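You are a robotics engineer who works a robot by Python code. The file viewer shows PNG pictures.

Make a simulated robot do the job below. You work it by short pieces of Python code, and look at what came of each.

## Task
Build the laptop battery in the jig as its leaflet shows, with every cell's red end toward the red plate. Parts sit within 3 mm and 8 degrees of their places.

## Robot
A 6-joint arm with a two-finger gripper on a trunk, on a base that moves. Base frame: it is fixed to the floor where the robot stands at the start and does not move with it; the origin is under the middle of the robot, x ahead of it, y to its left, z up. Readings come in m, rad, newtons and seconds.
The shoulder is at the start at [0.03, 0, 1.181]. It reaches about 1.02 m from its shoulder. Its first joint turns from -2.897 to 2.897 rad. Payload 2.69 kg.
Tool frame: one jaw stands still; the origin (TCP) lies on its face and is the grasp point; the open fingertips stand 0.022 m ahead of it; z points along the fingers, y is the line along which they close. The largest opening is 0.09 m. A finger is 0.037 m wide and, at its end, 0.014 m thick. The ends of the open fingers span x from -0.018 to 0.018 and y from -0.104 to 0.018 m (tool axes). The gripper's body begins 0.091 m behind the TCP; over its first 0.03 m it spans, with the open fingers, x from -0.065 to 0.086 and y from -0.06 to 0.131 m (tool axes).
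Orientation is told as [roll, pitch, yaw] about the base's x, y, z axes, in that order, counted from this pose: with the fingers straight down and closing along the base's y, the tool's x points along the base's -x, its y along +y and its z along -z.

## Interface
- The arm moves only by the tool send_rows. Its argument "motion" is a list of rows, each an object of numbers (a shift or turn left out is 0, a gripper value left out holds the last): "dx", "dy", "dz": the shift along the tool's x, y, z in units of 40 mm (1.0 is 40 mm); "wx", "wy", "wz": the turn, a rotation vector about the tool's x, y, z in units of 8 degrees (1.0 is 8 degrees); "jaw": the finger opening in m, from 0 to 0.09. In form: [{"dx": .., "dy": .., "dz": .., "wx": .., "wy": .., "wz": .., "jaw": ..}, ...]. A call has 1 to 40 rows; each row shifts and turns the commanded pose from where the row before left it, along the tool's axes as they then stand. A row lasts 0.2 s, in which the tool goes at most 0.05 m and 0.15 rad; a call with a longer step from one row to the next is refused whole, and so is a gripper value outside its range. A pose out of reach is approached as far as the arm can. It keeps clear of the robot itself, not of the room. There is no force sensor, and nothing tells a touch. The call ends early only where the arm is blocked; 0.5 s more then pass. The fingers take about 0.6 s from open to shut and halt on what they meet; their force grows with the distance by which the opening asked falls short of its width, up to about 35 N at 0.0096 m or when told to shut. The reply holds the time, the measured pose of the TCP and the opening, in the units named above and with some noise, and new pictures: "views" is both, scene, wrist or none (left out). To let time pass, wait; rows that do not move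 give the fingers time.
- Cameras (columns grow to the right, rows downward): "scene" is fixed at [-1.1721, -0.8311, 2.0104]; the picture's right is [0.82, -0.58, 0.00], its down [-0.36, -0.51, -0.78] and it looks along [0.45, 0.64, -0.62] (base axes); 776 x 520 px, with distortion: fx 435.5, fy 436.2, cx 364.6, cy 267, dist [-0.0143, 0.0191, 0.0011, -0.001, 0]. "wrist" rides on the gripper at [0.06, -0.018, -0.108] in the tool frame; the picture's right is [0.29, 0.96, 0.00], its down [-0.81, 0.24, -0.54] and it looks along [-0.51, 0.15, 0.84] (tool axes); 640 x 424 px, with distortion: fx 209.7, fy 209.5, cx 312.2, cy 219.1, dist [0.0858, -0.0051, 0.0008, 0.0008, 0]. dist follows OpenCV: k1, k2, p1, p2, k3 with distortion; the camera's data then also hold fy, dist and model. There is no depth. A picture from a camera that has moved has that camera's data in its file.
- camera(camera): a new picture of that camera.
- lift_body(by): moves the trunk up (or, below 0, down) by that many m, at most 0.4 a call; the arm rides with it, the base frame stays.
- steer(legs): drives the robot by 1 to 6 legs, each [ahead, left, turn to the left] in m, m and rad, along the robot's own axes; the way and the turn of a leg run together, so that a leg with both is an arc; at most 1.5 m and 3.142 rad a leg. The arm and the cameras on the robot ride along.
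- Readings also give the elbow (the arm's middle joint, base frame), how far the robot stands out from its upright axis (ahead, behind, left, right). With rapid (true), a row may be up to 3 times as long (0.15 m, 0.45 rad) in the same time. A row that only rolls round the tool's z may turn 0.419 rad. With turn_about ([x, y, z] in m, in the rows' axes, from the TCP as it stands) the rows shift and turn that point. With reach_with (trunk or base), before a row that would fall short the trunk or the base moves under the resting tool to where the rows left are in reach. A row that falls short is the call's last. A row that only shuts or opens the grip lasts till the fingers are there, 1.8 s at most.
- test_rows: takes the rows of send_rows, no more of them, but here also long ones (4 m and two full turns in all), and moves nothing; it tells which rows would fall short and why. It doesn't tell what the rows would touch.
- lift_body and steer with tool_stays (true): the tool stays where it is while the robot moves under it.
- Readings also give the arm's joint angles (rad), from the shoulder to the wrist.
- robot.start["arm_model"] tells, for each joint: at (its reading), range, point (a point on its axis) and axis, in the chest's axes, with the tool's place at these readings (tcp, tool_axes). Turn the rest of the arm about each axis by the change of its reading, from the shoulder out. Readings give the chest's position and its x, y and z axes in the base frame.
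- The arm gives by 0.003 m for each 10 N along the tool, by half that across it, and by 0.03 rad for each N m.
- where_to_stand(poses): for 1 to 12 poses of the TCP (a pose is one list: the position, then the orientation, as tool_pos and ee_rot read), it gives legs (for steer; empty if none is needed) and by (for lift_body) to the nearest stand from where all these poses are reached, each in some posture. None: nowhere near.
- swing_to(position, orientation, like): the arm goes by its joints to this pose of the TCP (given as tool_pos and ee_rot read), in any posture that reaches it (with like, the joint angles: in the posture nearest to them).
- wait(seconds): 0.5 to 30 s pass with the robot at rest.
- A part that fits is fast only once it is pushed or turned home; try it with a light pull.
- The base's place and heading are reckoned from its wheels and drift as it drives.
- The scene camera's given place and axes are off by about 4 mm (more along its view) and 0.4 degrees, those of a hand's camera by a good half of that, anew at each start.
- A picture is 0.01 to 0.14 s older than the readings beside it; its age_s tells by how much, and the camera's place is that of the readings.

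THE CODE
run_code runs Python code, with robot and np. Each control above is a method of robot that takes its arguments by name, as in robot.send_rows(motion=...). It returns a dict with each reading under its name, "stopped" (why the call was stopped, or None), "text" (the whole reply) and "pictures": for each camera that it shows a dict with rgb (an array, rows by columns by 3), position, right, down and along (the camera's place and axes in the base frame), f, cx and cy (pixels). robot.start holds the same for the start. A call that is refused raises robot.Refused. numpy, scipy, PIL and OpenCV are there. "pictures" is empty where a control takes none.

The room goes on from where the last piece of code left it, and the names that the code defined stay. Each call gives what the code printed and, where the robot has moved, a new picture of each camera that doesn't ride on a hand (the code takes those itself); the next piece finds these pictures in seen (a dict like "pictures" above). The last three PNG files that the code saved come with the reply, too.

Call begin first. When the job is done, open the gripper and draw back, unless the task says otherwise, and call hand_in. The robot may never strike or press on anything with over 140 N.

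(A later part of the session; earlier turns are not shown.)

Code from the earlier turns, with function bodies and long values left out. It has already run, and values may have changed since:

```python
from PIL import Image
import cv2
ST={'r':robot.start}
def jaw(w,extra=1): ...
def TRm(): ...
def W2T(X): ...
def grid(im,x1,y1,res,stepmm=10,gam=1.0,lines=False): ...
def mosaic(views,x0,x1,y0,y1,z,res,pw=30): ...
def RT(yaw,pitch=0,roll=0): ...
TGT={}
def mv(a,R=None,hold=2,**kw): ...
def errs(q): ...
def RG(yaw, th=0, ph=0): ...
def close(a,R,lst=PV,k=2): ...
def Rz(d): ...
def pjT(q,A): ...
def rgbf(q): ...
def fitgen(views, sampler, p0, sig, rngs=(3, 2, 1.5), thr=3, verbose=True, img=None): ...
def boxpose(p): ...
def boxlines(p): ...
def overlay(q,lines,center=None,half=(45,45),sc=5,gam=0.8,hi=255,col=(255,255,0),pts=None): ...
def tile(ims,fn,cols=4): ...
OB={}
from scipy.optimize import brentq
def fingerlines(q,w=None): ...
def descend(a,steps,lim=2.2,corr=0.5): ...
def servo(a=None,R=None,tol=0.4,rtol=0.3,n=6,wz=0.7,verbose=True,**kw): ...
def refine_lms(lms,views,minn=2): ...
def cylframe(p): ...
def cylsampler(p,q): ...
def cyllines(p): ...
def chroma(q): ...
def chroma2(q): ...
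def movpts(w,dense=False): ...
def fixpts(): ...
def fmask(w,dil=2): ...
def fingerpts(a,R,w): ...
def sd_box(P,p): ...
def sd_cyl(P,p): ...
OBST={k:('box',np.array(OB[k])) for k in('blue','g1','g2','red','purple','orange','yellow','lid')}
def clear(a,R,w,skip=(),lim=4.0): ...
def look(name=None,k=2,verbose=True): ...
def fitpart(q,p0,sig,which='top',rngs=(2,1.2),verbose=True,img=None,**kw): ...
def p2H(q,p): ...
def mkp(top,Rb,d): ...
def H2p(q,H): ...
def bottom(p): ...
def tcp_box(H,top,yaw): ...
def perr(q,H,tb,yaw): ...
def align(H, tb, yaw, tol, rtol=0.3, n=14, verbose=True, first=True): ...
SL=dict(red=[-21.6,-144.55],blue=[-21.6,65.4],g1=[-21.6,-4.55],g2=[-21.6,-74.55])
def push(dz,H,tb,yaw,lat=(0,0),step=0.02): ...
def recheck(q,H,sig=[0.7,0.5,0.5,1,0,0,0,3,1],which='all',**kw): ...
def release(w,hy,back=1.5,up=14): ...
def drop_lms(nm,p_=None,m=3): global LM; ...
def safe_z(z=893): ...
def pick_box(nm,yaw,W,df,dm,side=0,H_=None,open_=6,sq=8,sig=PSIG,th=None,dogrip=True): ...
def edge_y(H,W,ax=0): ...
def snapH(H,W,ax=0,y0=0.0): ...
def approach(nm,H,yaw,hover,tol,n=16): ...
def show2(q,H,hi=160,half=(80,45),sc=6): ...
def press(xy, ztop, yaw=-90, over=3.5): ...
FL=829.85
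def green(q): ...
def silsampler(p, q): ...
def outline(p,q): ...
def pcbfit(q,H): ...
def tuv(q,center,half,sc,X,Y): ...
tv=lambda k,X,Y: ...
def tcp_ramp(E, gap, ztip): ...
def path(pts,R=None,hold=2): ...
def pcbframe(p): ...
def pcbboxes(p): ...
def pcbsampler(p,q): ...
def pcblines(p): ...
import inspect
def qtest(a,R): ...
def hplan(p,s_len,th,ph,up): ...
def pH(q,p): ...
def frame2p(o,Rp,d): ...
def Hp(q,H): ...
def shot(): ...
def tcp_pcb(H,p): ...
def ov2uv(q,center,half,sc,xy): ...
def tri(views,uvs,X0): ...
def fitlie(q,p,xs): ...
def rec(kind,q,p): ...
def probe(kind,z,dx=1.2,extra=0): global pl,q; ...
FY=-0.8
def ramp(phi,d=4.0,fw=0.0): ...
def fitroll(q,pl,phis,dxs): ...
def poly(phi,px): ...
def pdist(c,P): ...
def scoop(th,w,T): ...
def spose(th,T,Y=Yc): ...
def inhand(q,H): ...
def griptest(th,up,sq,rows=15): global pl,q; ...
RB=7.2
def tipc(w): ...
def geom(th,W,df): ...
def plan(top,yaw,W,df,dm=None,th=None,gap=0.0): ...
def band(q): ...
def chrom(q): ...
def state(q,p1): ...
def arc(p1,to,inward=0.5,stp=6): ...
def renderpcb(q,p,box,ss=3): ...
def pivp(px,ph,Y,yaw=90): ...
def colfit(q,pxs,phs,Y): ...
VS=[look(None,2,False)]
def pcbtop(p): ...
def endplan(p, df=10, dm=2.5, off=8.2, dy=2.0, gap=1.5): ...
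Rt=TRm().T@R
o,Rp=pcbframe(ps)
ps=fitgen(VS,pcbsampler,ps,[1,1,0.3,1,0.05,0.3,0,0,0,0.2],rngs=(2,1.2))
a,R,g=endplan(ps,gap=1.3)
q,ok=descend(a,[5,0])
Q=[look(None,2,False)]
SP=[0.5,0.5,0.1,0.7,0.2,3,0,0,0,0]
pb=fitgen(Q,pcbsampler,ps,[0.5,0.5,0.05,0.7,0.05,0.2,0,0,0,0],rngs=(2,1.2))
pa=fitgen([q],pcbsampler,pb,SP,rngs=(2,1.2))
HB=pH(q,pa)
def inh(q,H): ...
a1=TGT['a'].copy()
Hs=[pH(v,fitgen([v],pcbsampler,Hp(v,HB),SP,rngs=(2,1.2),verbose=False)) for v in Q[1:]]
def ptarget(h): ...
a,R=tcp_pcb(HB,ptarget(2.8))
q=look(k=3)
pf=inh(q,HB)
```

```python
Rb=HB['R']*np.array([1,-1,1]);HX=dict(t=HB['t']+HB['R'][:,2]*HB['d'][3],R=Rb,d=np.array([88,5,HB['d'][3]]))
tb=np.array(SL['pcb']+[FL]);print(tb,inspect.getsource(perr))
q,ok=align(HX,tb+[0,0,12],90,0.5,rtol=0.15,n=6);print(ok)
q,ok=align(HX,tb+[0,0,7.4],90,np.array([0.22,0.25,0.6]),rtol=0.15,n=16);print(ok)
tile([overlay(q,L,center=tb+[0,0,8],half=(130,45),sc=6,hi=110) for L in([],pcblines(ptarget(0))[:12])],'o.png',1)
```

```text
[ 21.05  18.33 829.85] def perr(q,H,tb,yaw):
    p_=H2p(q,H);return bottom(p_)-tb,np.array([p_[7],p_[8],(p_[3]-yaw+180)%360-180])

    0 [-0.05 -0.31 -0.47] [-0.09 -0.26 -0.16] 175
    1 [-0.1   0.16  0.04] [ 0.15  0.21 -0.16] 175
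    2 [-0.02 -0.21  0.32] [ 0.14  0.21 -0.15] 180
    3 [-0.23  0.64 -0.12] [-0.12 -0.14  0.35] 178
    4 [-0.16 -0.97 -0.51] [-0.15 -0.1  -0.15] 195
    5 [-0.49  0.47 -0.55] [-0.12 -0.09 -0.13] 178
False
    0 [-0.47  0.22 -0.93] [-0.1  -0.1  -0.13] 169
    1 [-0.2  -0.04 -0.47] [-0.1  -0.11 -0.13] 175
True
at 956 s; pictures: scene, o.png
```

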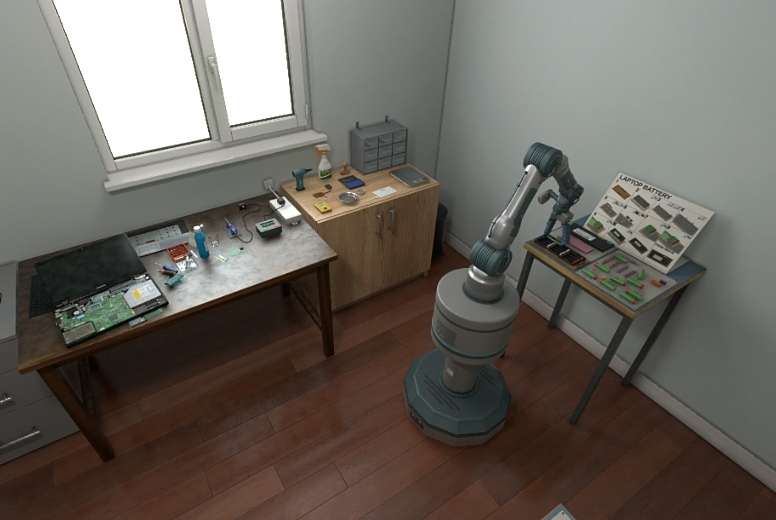

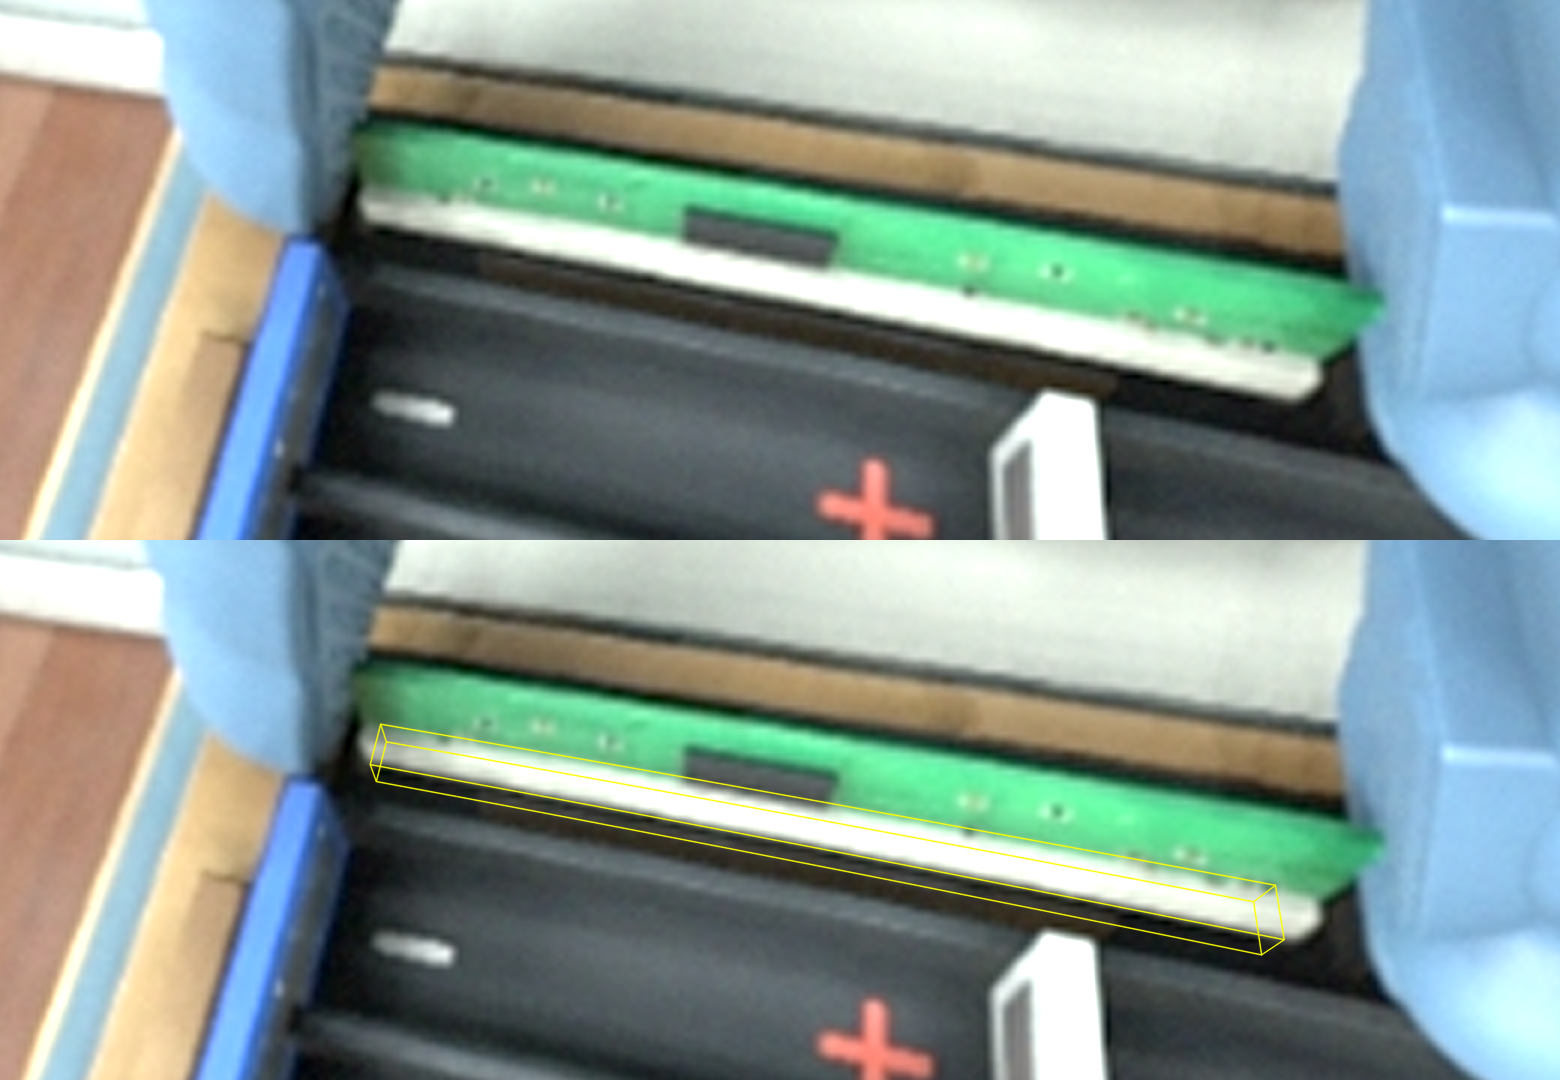

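```python
q,e,eb=push(4.2,HX,tb,90,lat=(0.25,0));pf=inh(q,HB);print(pf.round(2))
tile([overlay(q,L,center=tb+[0,0,8],half=(130,45),sc=6,hi=110) for L in([],pcblines(Hp(q,HB))[:12])],'o.png',1)
```

```text
push 4.2 bottom vs seat [0.15 0.6  2.88] tool err [-0.06  0.65 -0.39] [-0.12 -0.12 -0.13] w 0.0864
   w 0.0864 change xyz [ 0.09 -0.16  0.04] yaw/slope/roll [-0. -0. -0.]
[ 21.29  18.77 832.77  89.84  -0.14  89.88   4.96   5.14   1.96  17.64]
at 957 s; pictures: scene, o.png
```

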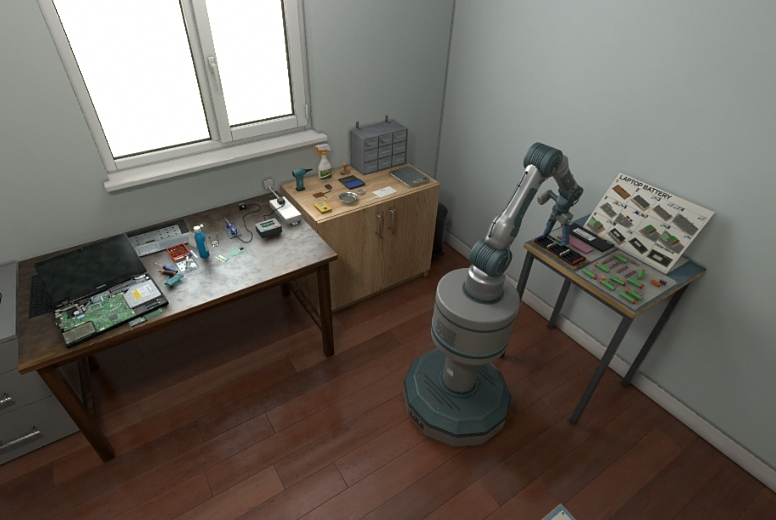

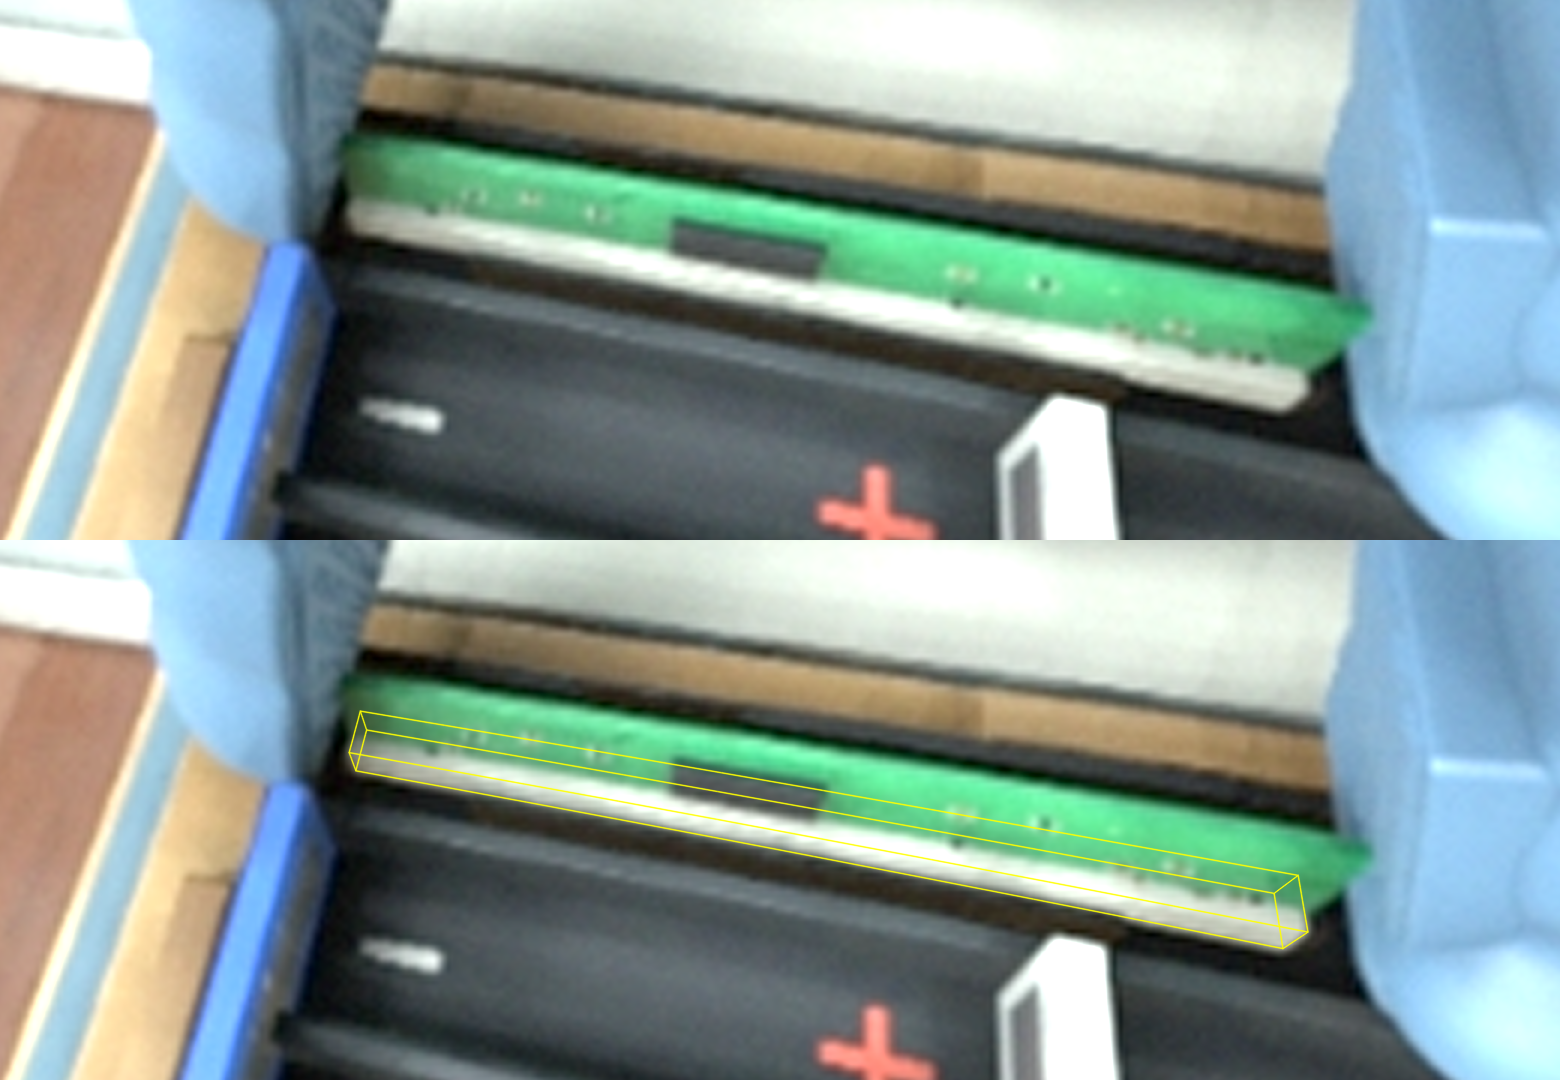

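```python
jaw(0.09,2);a_=TGT['a'].copy();qa=look(None,2,False)
mv(a_+[0.7,0.8,1.5],step=0.002,hold=0);mv(a_+[0.7,0.8,18],step=0.005)
q=look(k=3)
def greenfit(V,p0):
    pe=np.r_[pcbtop(p0),p0[3],88,2,11.45,0,0]
    return fitgen(V,outline,pe,[0.7,0.7,1.5,1,0,0,0,3,1],rngs=(2,1.2),img=green)
V=[q];close([10,20,890],RG(90,0),V)
pg=greenfit(V,ptarget(0))
tile([overlay(v,L,center=tb+[0,0,8],half=(115,100),sc=4,hi=150) for L in([],pcblines(ptarget(0))[12:]) for v in V],'o.png',2)
```

```text
inl 203 T [ 30.1   60.45 880.03] rpyT [ 9.33  0.12 -2.4 ] sd [0.03 0.04 0.07] vs reading [-0.6 -0.   0.2] vs cmd [-1.7 -0.7 -2.1] w 0.09
1 165 [0.05 0.04 0.07] [ 10.6  18.8 891. ] [ 0.6 -1.2  1. ]
fit [ 21.15  18.55 848.13  90.02  88.     2.    11.45   0.25  -0.03] sd [0.04 0.1  0.12 0.08 0.   0.   0.   0.31 0.27] n 133 med 0.37
at 963 s; pictures: scene, o.png
```

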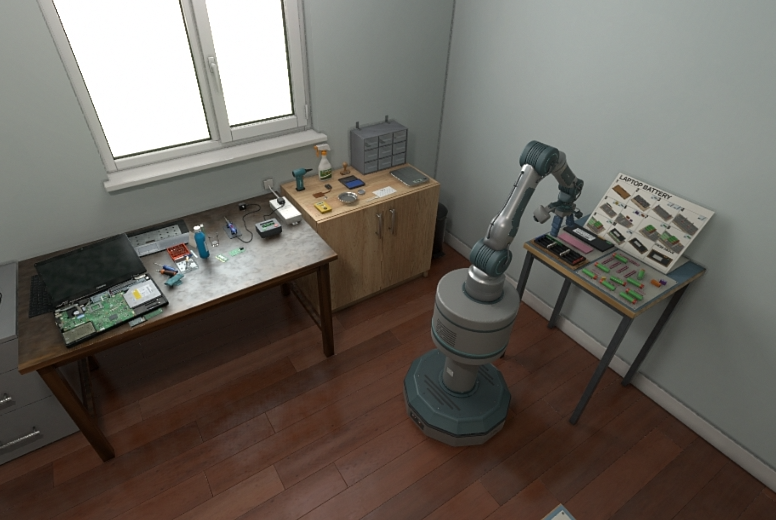

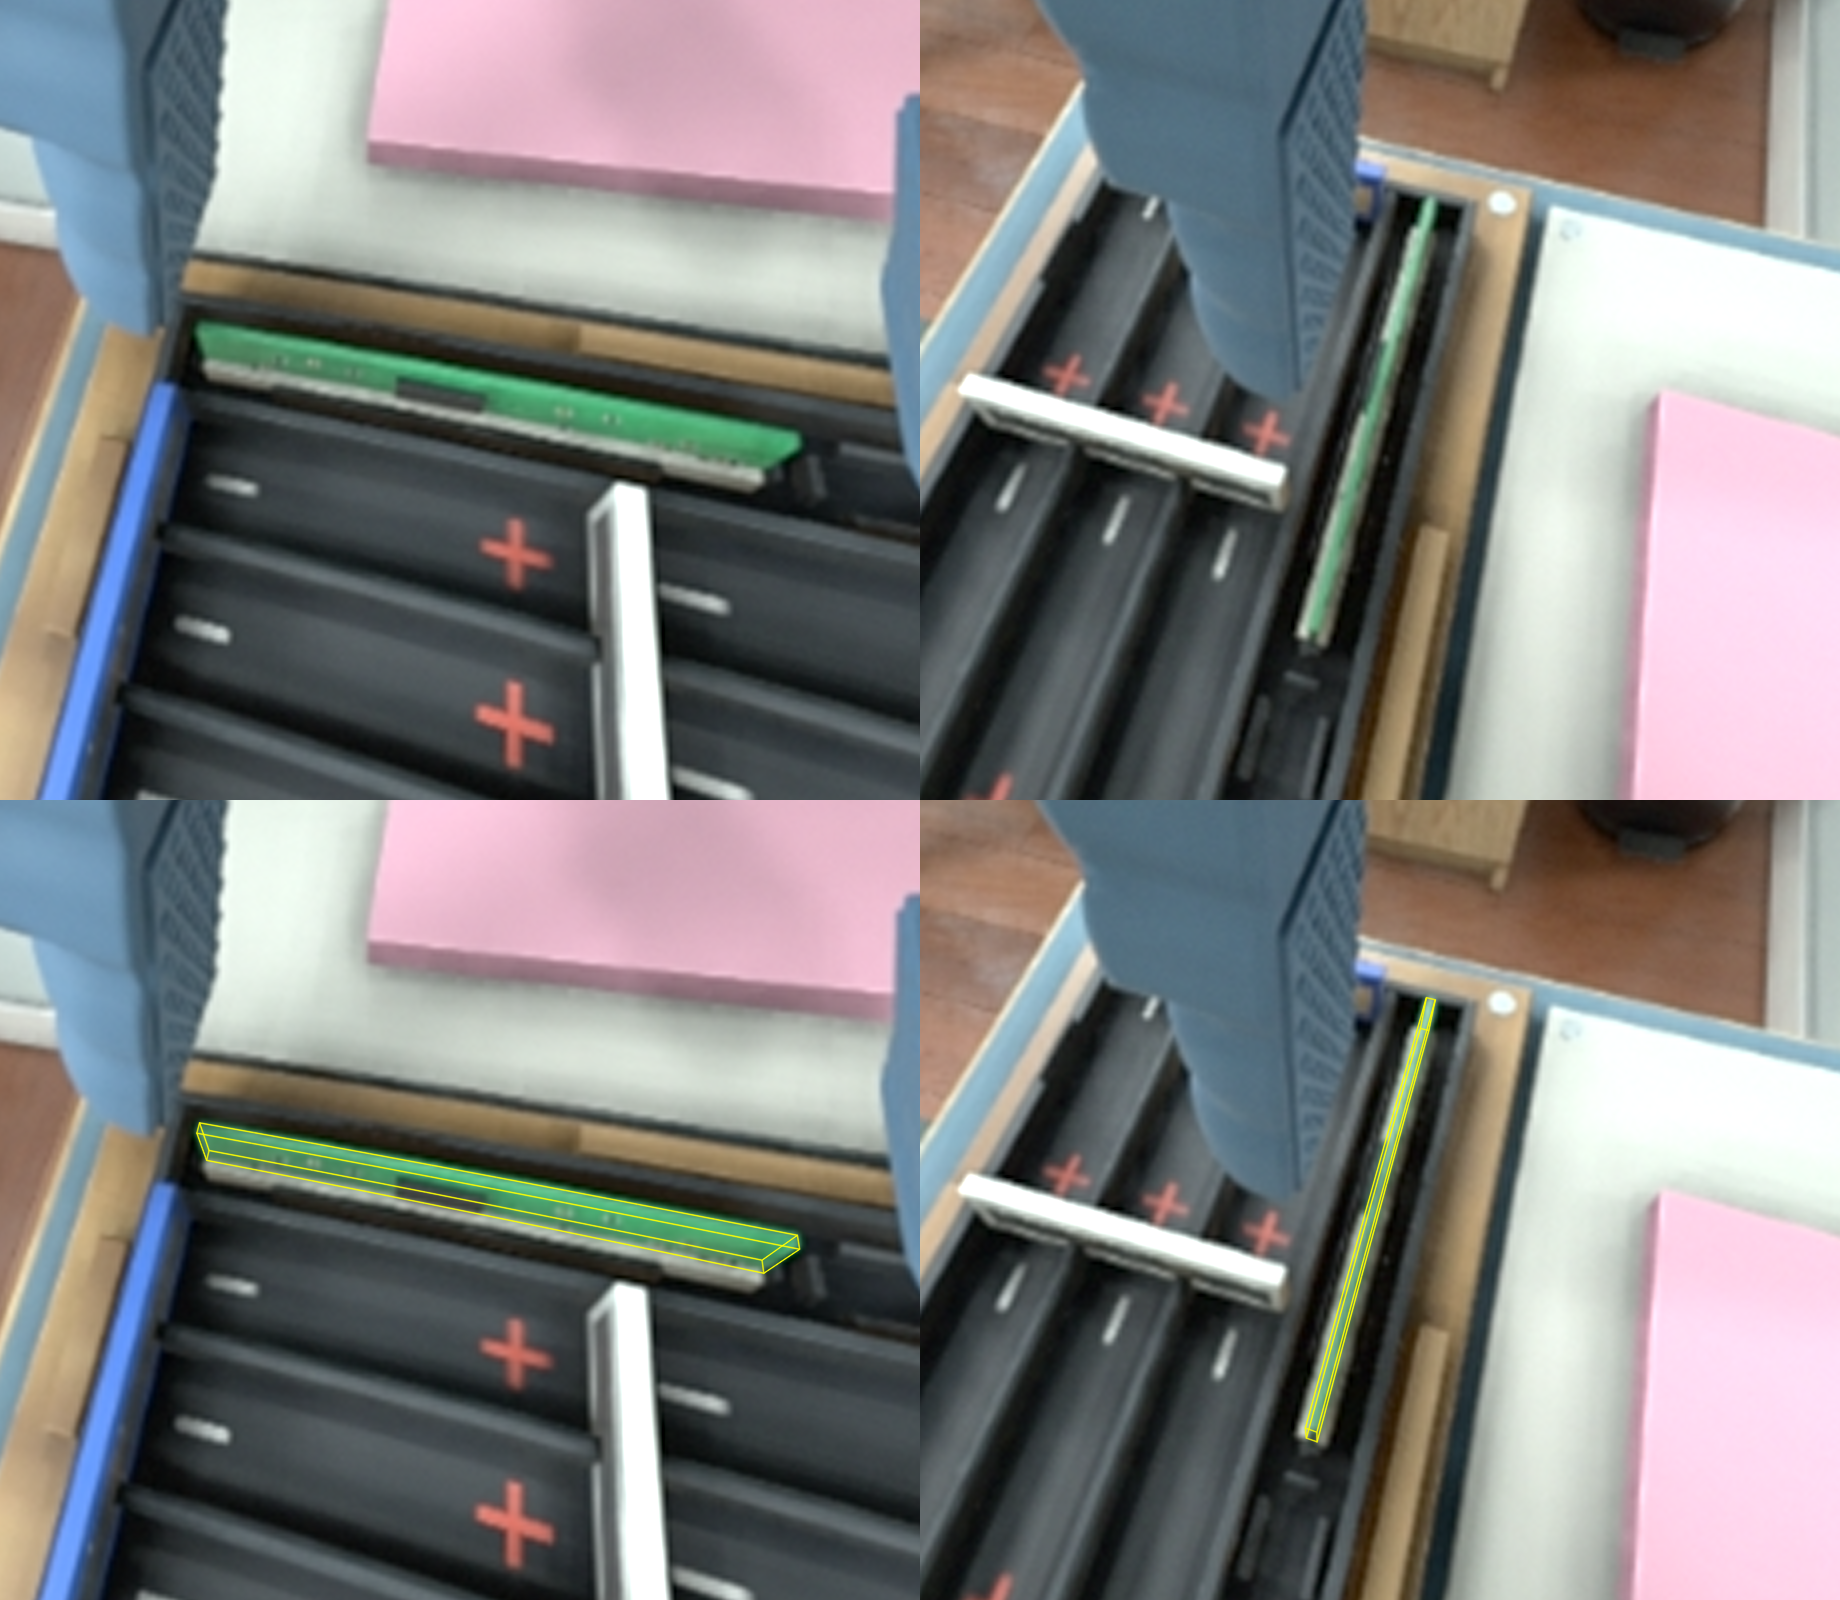

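```python
OBST['pcb']=('box',np.r_[21.1,18.4,847.7,90,88,5,17.8])
mv([15.3,18.4,890],RT(-90),hold=0)
q=press([21.1,18.4],847.6,yaw=-90,over=3.0)
safe_z(895);jaw(0.06,1)
VY=[];py=np.r_[OB['yellow'][:3],OB['yellow'][3],16,8,14,0,0];print(py)
close(py[:3]+Rz(-117)@[0,22,0]+[0,0,48],RG(-117,0),VY);close(py[:3]+Rz(63)@[0,22,0]+[0,0,48],RG(63,0),VY)
py=fitpart(VY,py,[1,1,0.5,2,0.5,0.5,0.3,0,0],which='all')
tile([overlay(v,L,center=py[:3],half=(30,30),sc=12,hi=255) for L in([],boxlines(py)) for v in VY],'o.png',2)
```

```text
press 0 tip z 847.08 [-0.1  0.3 -0.5] [-0.14  0.01  0.16]
  press -1.5 tip z 846.89 [-0.1  0.4  0.8] [-0.18  0.01  0.14]
  press -3.0 tip z 846.95 [-0.   0.4  2.4] [-0.12 -0.07  0.18]
[ -17.7078 -271.8012  837.3579  -27.1418   16.        8.       14.        0.        0.    ]
0 7 [0.15 0.18 0.25] [   4.7 -281.9  885.8] [ 2.8 -0.1  0.4]
1 41 [0.12 0.16 0.33] [ -36.1 -262.   888.2] [ 1.2 -0.2  2.8]
fit [ -17.79 -271.9   837.7   -27.26   15.61    7.64   13.76    0.      0.  ] sd [0.05 0.04 0.12 0.47 0.09 0.09 0.21 0.   0.  ] n 109 med 0.38
at 986 s; pictures: scene, o.png
```

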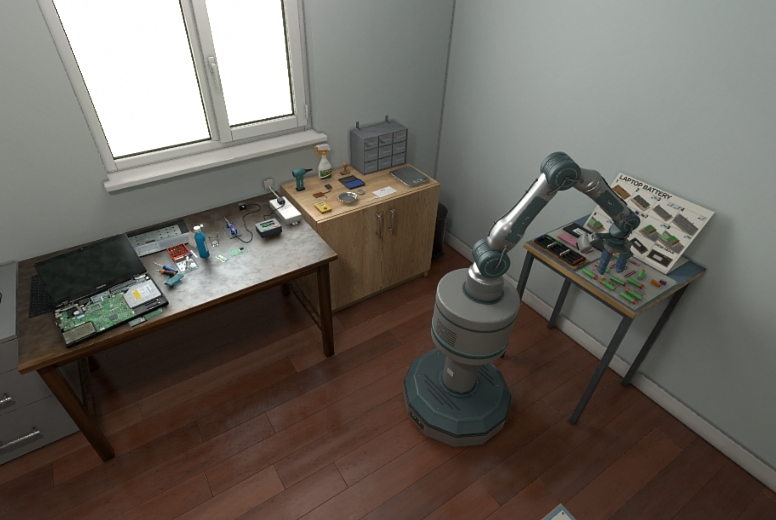

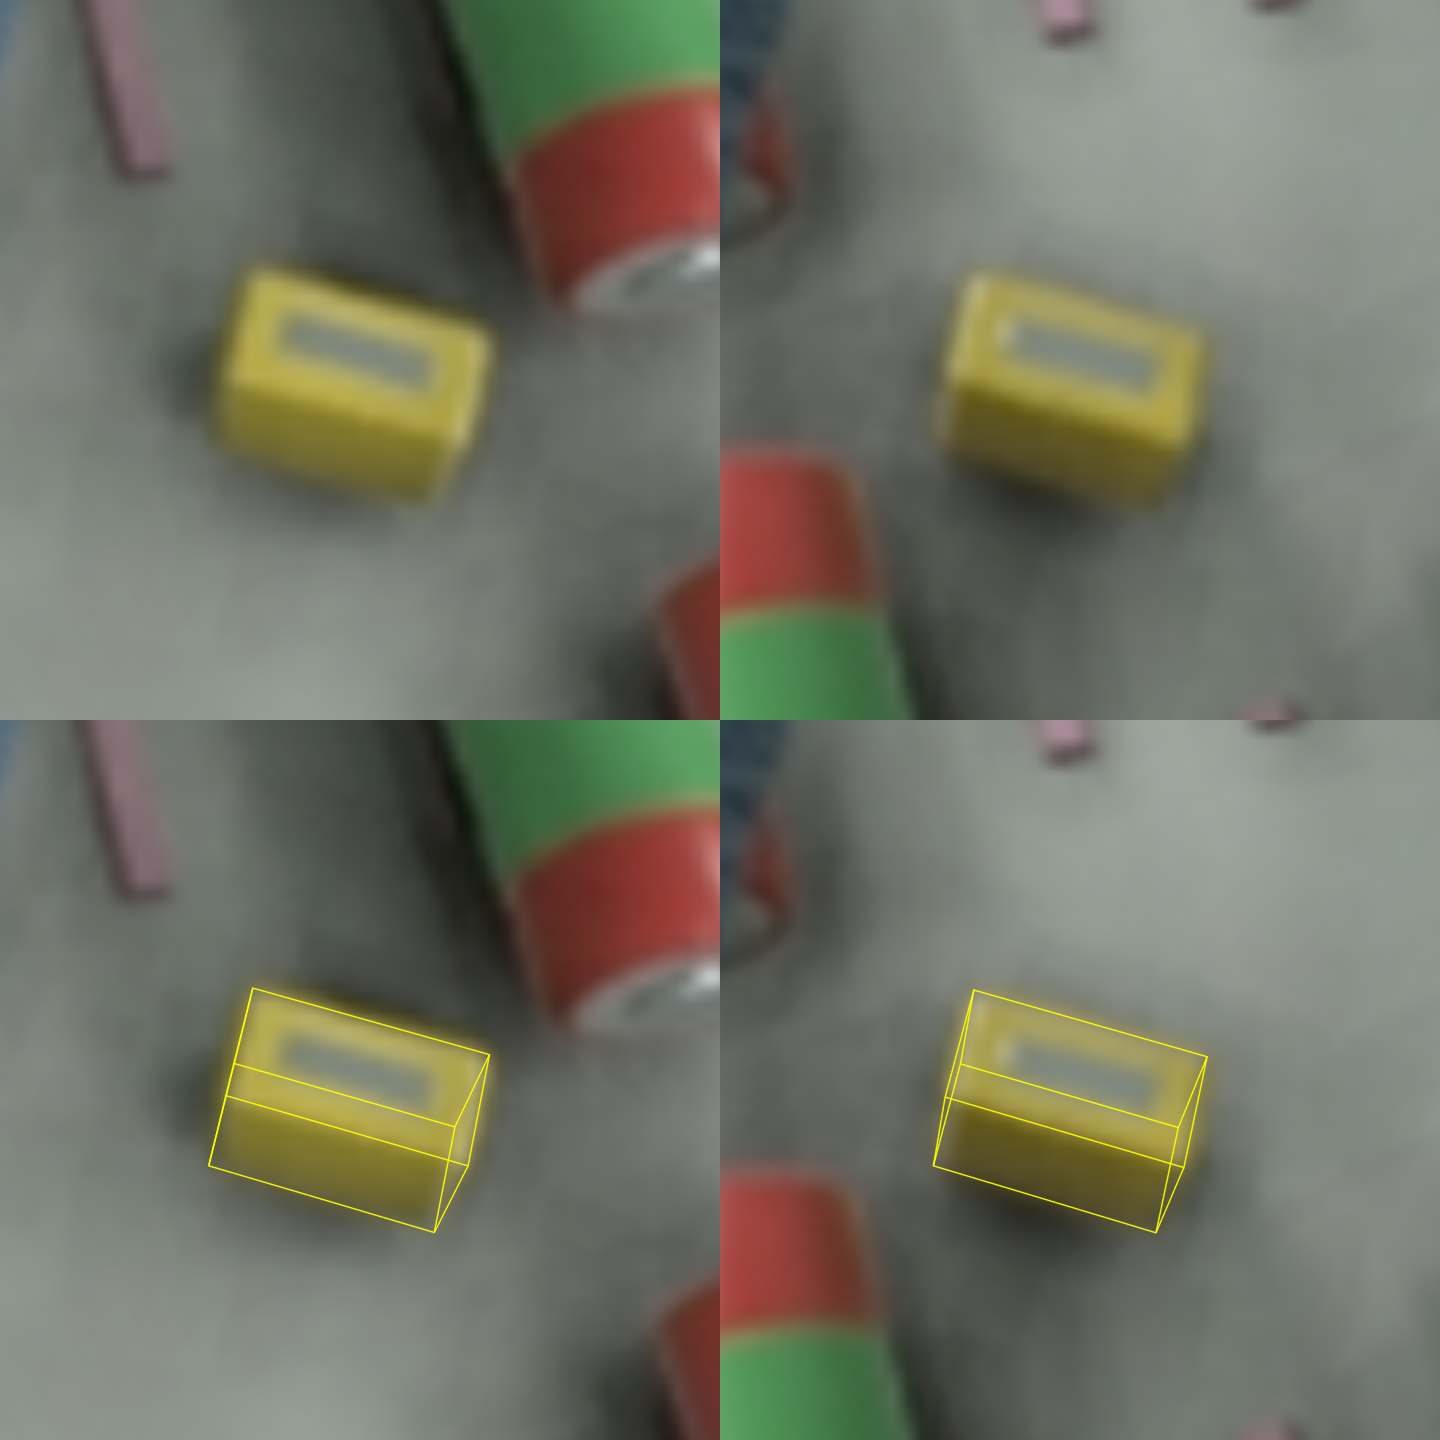

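```python
py=np.r_[-17.75,-271.85,837.35,-27.2,16,8,14.2,0,0]
def thin(p,yaw,W,th,dm,side,gap):
    df=brentq(lambda d:geom(th,W,d)[1]-dm,0,30)
    a,R,g=plan(p[:3]+Rz(yaw)@[side,0,0],yaw,W,df,th=th,gap=gap);g['df']=round(df,1);return a,R,g
for yaw in(-27.2,152.8):
    for side in(-8,-4,0,4,6,8,10):
        a,R,g=thin(py,yaw,8,25,0.2,side,1.3);print(yaw,side,g['w'],g['df'],clear(a,R,g['w']+3.3,skip=('yellow',),lim=5))
pt=np.r_[SL['yellow'],FL+14.2+4.3,90,16,8,14.2,0,0]
a,R,g=thin(pt,-90,8,34,1.3,7,0);print(g,clear(a,R,g['w'],lim=5))
```

```text
-27.2 -8 6.4 10.1 [('fixed', 'A', -3.7), ('fixed', 'mat', 4.6), ('moving', 'B', -8.6), ('moving', 'mat', 4.4)]
-27.2 -4 6.4 10.1 [('fixed', 'A', -0.9), ('fixed', 'mat', 4.6), ('moving', 'B', -8.7), ('moving', 'mat', 4.4)]
-27.2 0 6.4 10.1 [('fixed', 'A', 2.7), ('fixed', 'mat', 4.6), ('moving', 'B', -7.9), ('moving', 'mat', 4.4)]
-27.2 4 6.4 10.1 [('fixed', 'mat', 4.6), ('moving', 'B', -8.3), ('moving', 'mat', 4.4)]
-27.2 6 6.4 10.1 [('fixed', 'mat', 4.6), ('moving', 'B', -8.1), ('moving', 'F', 4.1), ('moving', 'mat', 4.4)]
-27.2 8 6.4 10.1 [('fixed', 'F', 4.2), ('fixed', 'mat', 4.6), ('moving', 'B', -7.4), ('moving', 'F', 2.5), ('moving', 'mat', 4.4)]
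-27.2 10 6.4 10.1 [('fixed', 'F', 3.0), ('fixed', 'mat', 4.6), ('moving', 'B', -6.5), ('moving', 'F', 0.9), ('moving', 'mat', 4.4)]
152.8 -8 6.4 10.1 [('fixed', 'B', -3.7), ('fixed', 'F', 3.8), ('fixed', 'mat', 4.6), ('moving', 'F', 4.5), ('moving', 'mat', 4.4)]
152.8 -4 6.4 10.1 [('fixed', 'B', -7.2), ('fixed', 'mat', 4.6), ('moving', 'mat', 4.4)]
152.8 0 6.4 10.1 [('fixed', 'B', -8.0), ('fixed', 'mat', 4.6), ('moving', 'A', 2.7), ('moving', 'mat', 4.4)]
152.8 4 6.4 10.1 [('fixed', 'B', -8.6), ('fixed', 'mat', 4.6), ('moving', 'A', -0.6), ('moving', 'mat', 4.4)]
152.8 6 6.4 10.1 [('fixed', 'B', -7.9), ('fixed', 'mat', 4.6), ('moving', 'A', -1.6), ('moving', 'mat', 4.4)]
152.8 8 6.4 10.1 [('fixed', 'B', -8.1), ('fixed', 'mat', 4.6), ('moving', 'A', -3.1), ('moving', 'mat', 4.4)]
152.8 10 6.4 10.1 [('fixed', 'B', -8.6), ('fixed', 'mat', 4.6), ('moving', 'A', -4.4), ('moving', 'mat', 4.4)]
{'w': 5.8, 'th': 34, 'dm': np.float64(1.3), 'hy': array([1., 0., 0.]), 'df': 8.4} [('fixed', 'back', 0.9), ('moving', 'part', 0.5), ('moving', 'rib2', 4.2), ('moving', 'pcb', 4.7)]
at 986 s; pictures: none, as the robot has not moved
```

```python
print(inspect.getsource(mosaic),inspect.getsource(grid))
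def ortho(q,z,X0,X1,Y0,Y1,sc=6,gam=0.8,stp=10):
    xs=X1-(np.arange(int((X1-X0)*sc))+0.5)/sc;ys=Y1-(np.arange(int((Y1-Y0)*sc))+0.5)/sc
    G=np.stack(np.broadcast_arrays(xs[:,None],ys[None,:],z),-1).reshape(-1,3);uv=pjT(q,G).astype(np.float32).reshape(len(xs),len(ys),2)
    im=cv2.remap(rgbf(q),uv[...,0],uv[...,1],cv2.INTER_CUBIC);im=np.ascontiguousarray((255*np.clip(im/im.max()*1.1,0,1)**gam).astype(np.uint8))
    for x in np.arange(np.ceil(X0/stp)*stp,X1,stp):
        v=int((X1-x)*sc);cv2.line(im,(0,v),(12,v),(255,255,0));cv2.putText(im,'%d'%x,(14,v+4),0,0.4,(255,255,0))
        for y in np.arange(np.ceil(Y0/stp)*stp,Y1,stp): cv2.circle(im,(int((Y1-y)*sc),v),1,(255,255,0),-1)
    for y in np.arange(np.ceil(Y0/stp)*stp,Y1,stp*2):
        u=int((Y1-y)*sc);cv2.putText(im,'%d'%y,(u-14,12),0,0.4,(255,255,0))
    return im
jaw(0.09,1);qm=close([45,-225,905],RG(0,0),[])
Image.fromarray(ortho(qm,825,-60,60,-360,-170,7)).save('o.png')
```

```text
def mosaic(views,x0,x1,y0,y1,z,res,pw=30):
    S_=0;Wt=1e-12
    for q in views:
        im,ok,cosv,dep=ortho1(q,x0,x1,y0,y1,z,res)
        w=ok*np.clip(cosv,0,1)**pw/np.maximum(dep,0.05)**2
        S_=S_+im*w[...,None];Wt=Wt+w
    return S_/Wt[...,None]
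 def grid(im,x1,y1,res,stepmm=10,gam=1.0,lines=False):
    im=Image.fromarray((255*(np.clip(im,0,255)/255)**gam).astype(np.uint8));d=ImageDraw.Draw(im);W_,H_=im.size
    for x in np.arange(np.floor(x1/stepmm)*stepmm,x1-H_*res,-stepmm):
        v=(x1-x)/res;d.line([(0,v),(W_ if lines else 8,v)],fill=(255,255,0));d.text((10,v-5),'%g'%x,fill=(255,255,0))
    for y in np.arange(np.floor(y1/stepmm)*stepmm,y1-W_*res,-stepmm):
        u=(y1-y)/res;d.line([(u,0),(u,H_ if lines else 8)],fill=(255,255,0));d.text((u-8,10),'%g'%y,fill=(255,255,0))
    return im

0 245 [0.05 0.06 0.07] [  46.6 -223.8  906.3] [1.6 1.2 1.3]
at 989 s; pictures: scene, o.png
```

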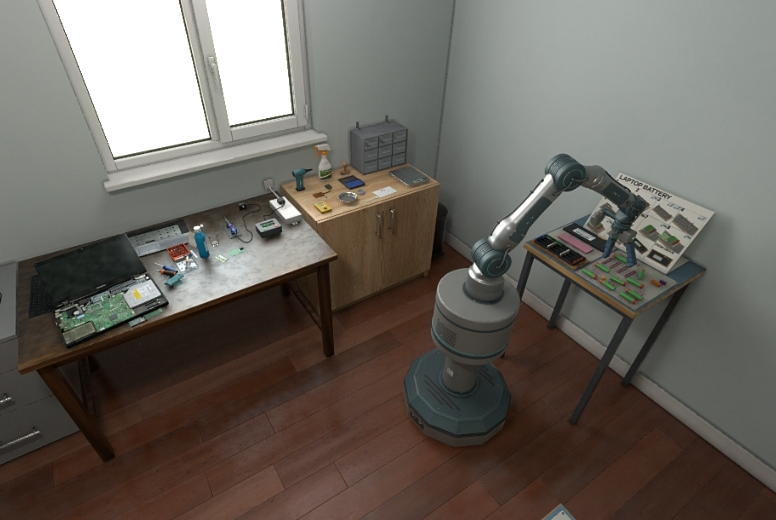

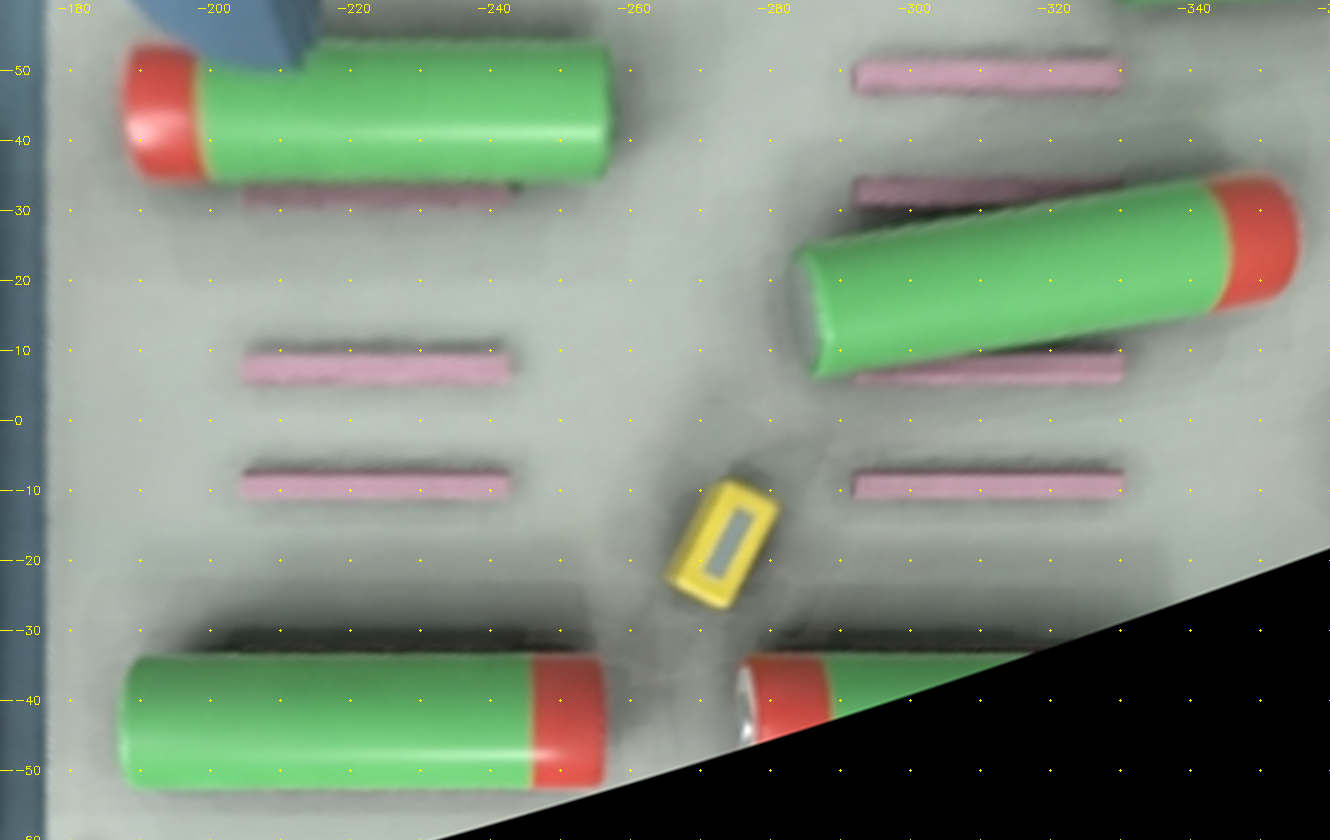

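```python
for i,(x,y) in enumerate([(-9.2,-223.7),(7.5,-223.7),(-9.2,-311.2),(7.5,-311.2),(32.7,-311.2),(49.3,-311.2),(32.7,-223.7),(49.8,-223.7),(-33.8,-223.7),(-50.5,-223.7),(-33.8,-311.2),(-50.5,-311.2)]): OBST['rail%d'%i]=('box',np.r_[x,y,826,90,38,4,3])
R=RG(-90,0);a=np.array([-21.8,-301.5,850.8]);print(clear(a,R,0),clear(a+[0,22,0],R,0,skip=('yellow',)))
drop_lms('yellow')
mv([a[0],a[1],895],R,hold=0);jaw(0,1)
q=servo(a+[0,0,17],tol=0.7,n=4);q,ok=descend(a,[6,0]);assert ok
mv(a+[0,22.5,0],step=0.003);qa=look(None,2,False);print(errs(qa)[0],qa['nin'])
mv(TGT['a']+[0,-3,0],step=0.003,hold=0);mv(TGT['a']+[0,0,35],step=0.01,hold=0);jaw(0.06,1)
qm=close([-8,-232,885],RG(0,0),[])
Image.fromarray(ortho(qm,837.3,-45,15,-300,-220,10)).save('o.png')
```

```text
[('fixed', 'rail2', 2.8)] [('fixed', 'rail2', 2.8)]
servo 1 at [ -21.64 -301.73  866.8 ] err [ 0.16 -0.23 -1.  ] [ 0.12  0.09 -0.17] inl 8 sd [0.2  0.19 0.22] w 0.0
  dz 6 err [-0.7  -0.24 -2.49] [ 0.15  0.1  -0.18] w 0.0 inl 5
  dz 0 err [-0.24  0.27 -2.4 ] [ 0.21  0.16 -0.16] w 0.0 inl 4
[-0.0429  0.77   -1.9582] 4
0 160 [0.08 0.13 0.15] [  -8.4 -230.7  882.2] [-0.4  1.3 -2.8]
at 1005 s; pictures: scene, o.png
```

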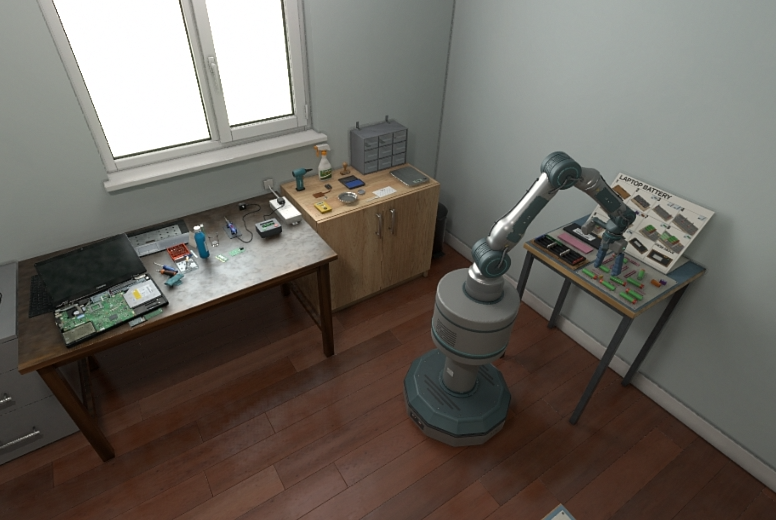

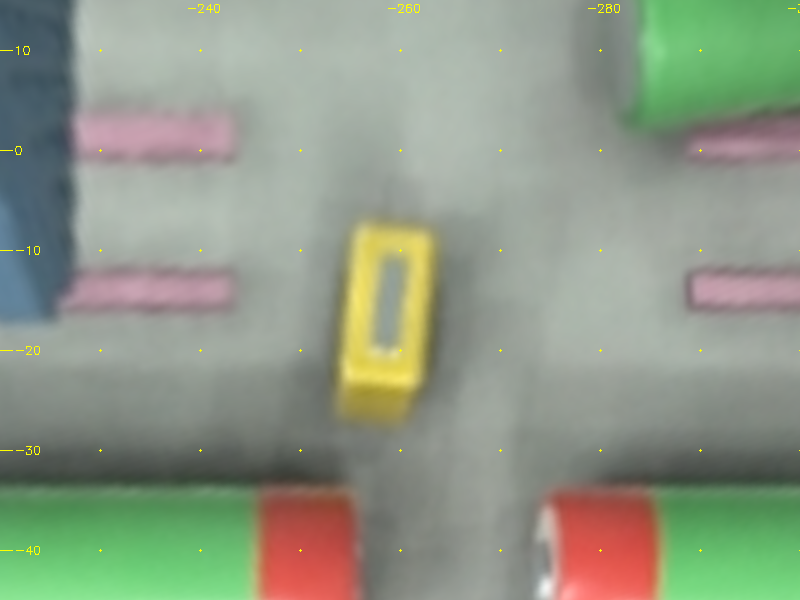

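```python
py=fitpart(qm,np.r_[-15.5,-258.7,837.35,-4.5,15.7,7.7,14,0,0],[1,1,0.1,3,0,0,0,0,0],which='all')
OBST['yellow']=('box',py.copy())
a,R,g=thin(py,py[3],8,27,0.3,6,1.3);print(a,g,clear(a,R,g['w']+3.3,skip=('yellow',),lim=5))
mv(a+[0,0,30],R,hold=0);jaw((g['w']+3.5)*1e-3,1)
q=servo(a+[0,0,13],tol=0.6,n=5);q=look(k=2)
tile([overlay(q,L,center=py[:3],half=(45,45),sc=8,hi=220) for L in([],boxlines(py)+fingerlines(q))],'o.png',2)
```

```text
fit [ -15.55 -258.65  837.33   -6.27   15.7     7.7    14.      0.      0.  ] sd [0.09 0.04 0.1  0.36 0.   0.   0.   0.   0.  ] n 67 med 0.28
[  -9.4857 -258.3789  847.6635] {'w': 6.2, 'th': 27, 'dm': np.float64(0.3), 'hy': array([0.1093, 0.994 , 0.    ]), 'df': 9.6} [('fixed', 'rail0', 4.3), ('moving', 'B', 1.5), ('moving', 'F', -0.2), ('moving', 'mat', 4.2)]
servo 2 at [  -9.59 -258.1   859.81] err [-0.11  0.28 -0.85] [0.1  0.11 0.01] inl 14 sd [0.17 0.35 0.31] w 0.0094
inl 15 T [  -9.59 -258.08  859.82] rpyT [27.08  0.12 -6.26] sd [0.17 0.35 0.3 ] vs reading [-0.4  0.1  0.5] vs cmd [ 0.5 -0.7  1.3] w 0.0094
at 1010 s; pictures: scene, o.png
```

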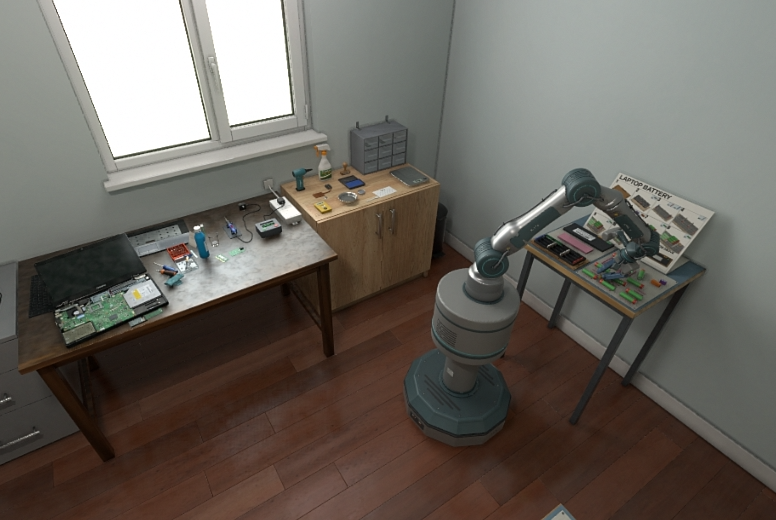

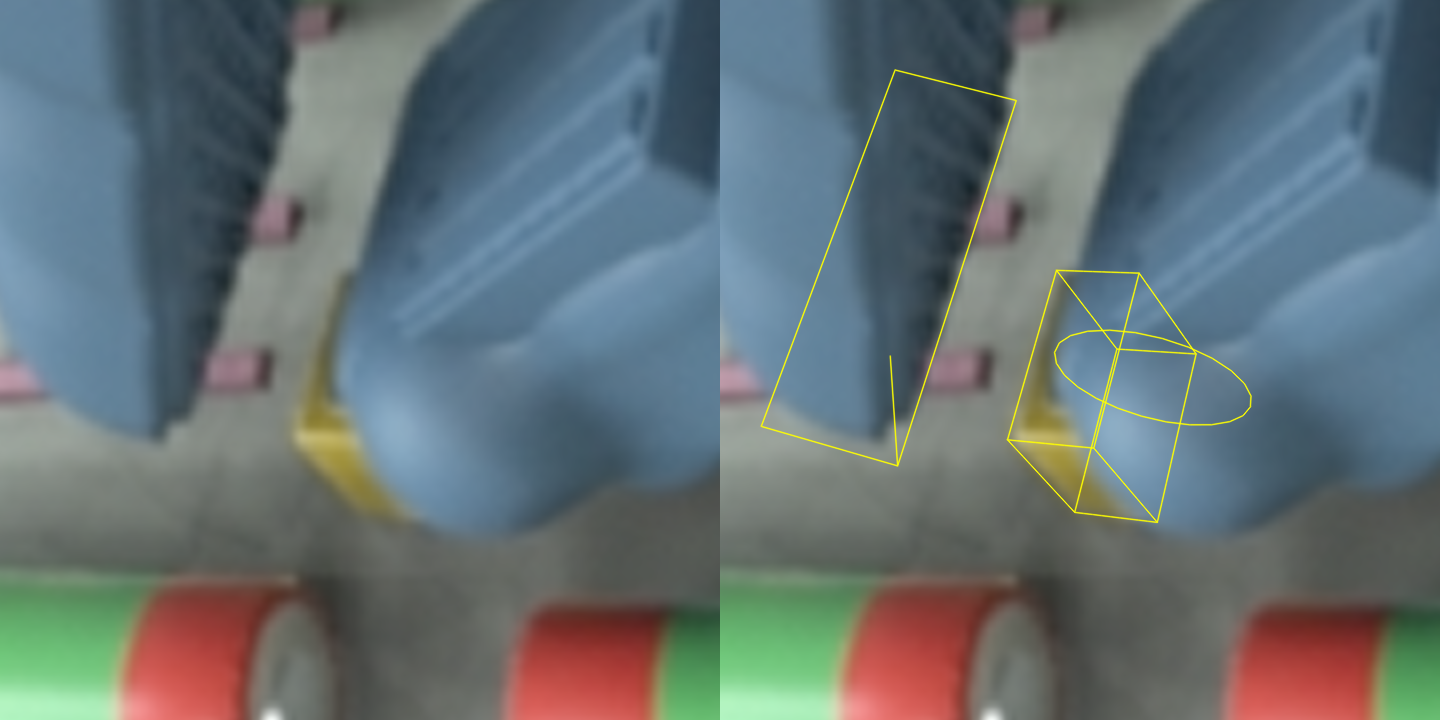

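```python
a,R,g=thin(py,py[3],8,27,0.3,5.5,1.3)
q,ok=descend(a,[6,2.5,0.3]);assert ok
q=servo(a-g['hy']*0.8,tol=0.4,n=4)
q=look(k=3);pb=fitpart(q,py,[0.7,0.7,0.2,1.5,0,0,0,0,0],which='all')
def corner(q,p,W=None):
    c_,Rb,d=boxpose(p);Rt=TRm().T@q['R'];P=W2T(q['P']);sg=np.sign(Rb[:,1]@Rt[:,1]);W=d[1] if W is None else W
    X=c_+Rb@[0,sg*W/2,d[2]/2];y,z=tipc(q['jaw']*1e3);rc=(P+Rt@[0,y,z]-c_)@Rb;tc=(P+Rt@[0,FY,22]-c_)@Rb
    print('top corner in tool',((X-P)@Rt).round(2),'round: gap %.2f dm %.2f'%(-sg*rc[1]-W/2-RB,d[2]/2-rc[2]),'df %.2f'%(d[2]/2-tc[2]),'th_rel %.1f'%np.degrees(np.arccos(-Rb[:,2]@Rt[:,2])))
corner(q,pb,8)
tile([overlay(q,L,center=py[:3],half=(40,40),sc=10,hi=220) for L in([],boxlines(pb))],'o.png',2)
```

```text
dz 6 err [-0.29  0.21 -0.65] [0.11 0.14 0.04] w 0.0094 inl 9
  dz 2.5 err [-0.46 -0.2  -0.88] [0.06 0.08 0.02] w 0.0094 inl 9
  dz 0.3 err [-0.59  1.2  -1.88] [ 0.02  0.08 -0.01] w 0.0094 inl 10
servo 3 at [  -9.77 -260.29  847.17] err [ 0.3  -1.17 -0.49] [0.19 0.2  0.04] inl 8 sd [0.17 0.37 0.31] w 0.0094
inl 8 T [  -9.77 -260.28  847.17] rpyT [27.17  0.22 -6.24] sd [0.17 0.37 0.3 ] vs reading [ 0.6  0.6 -0. ] vs cmd [ 0.3 -1.   0.4] w 0.0094
fit [ -15.22 -258.74  837.27   -4.24   15.7     7.7    14.      0.      0.  ] sd [0.16 0.14 0.19 0.81 0.   0.   0.   0.   0.  ] n 27 med 0.65
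top corner in tool [ 5.69 -0.14 11.08] round: gap 3.05 dm 3.29 df 10.04 th_rel 27.2
at 1015 s; pictures: scene, o.png
```

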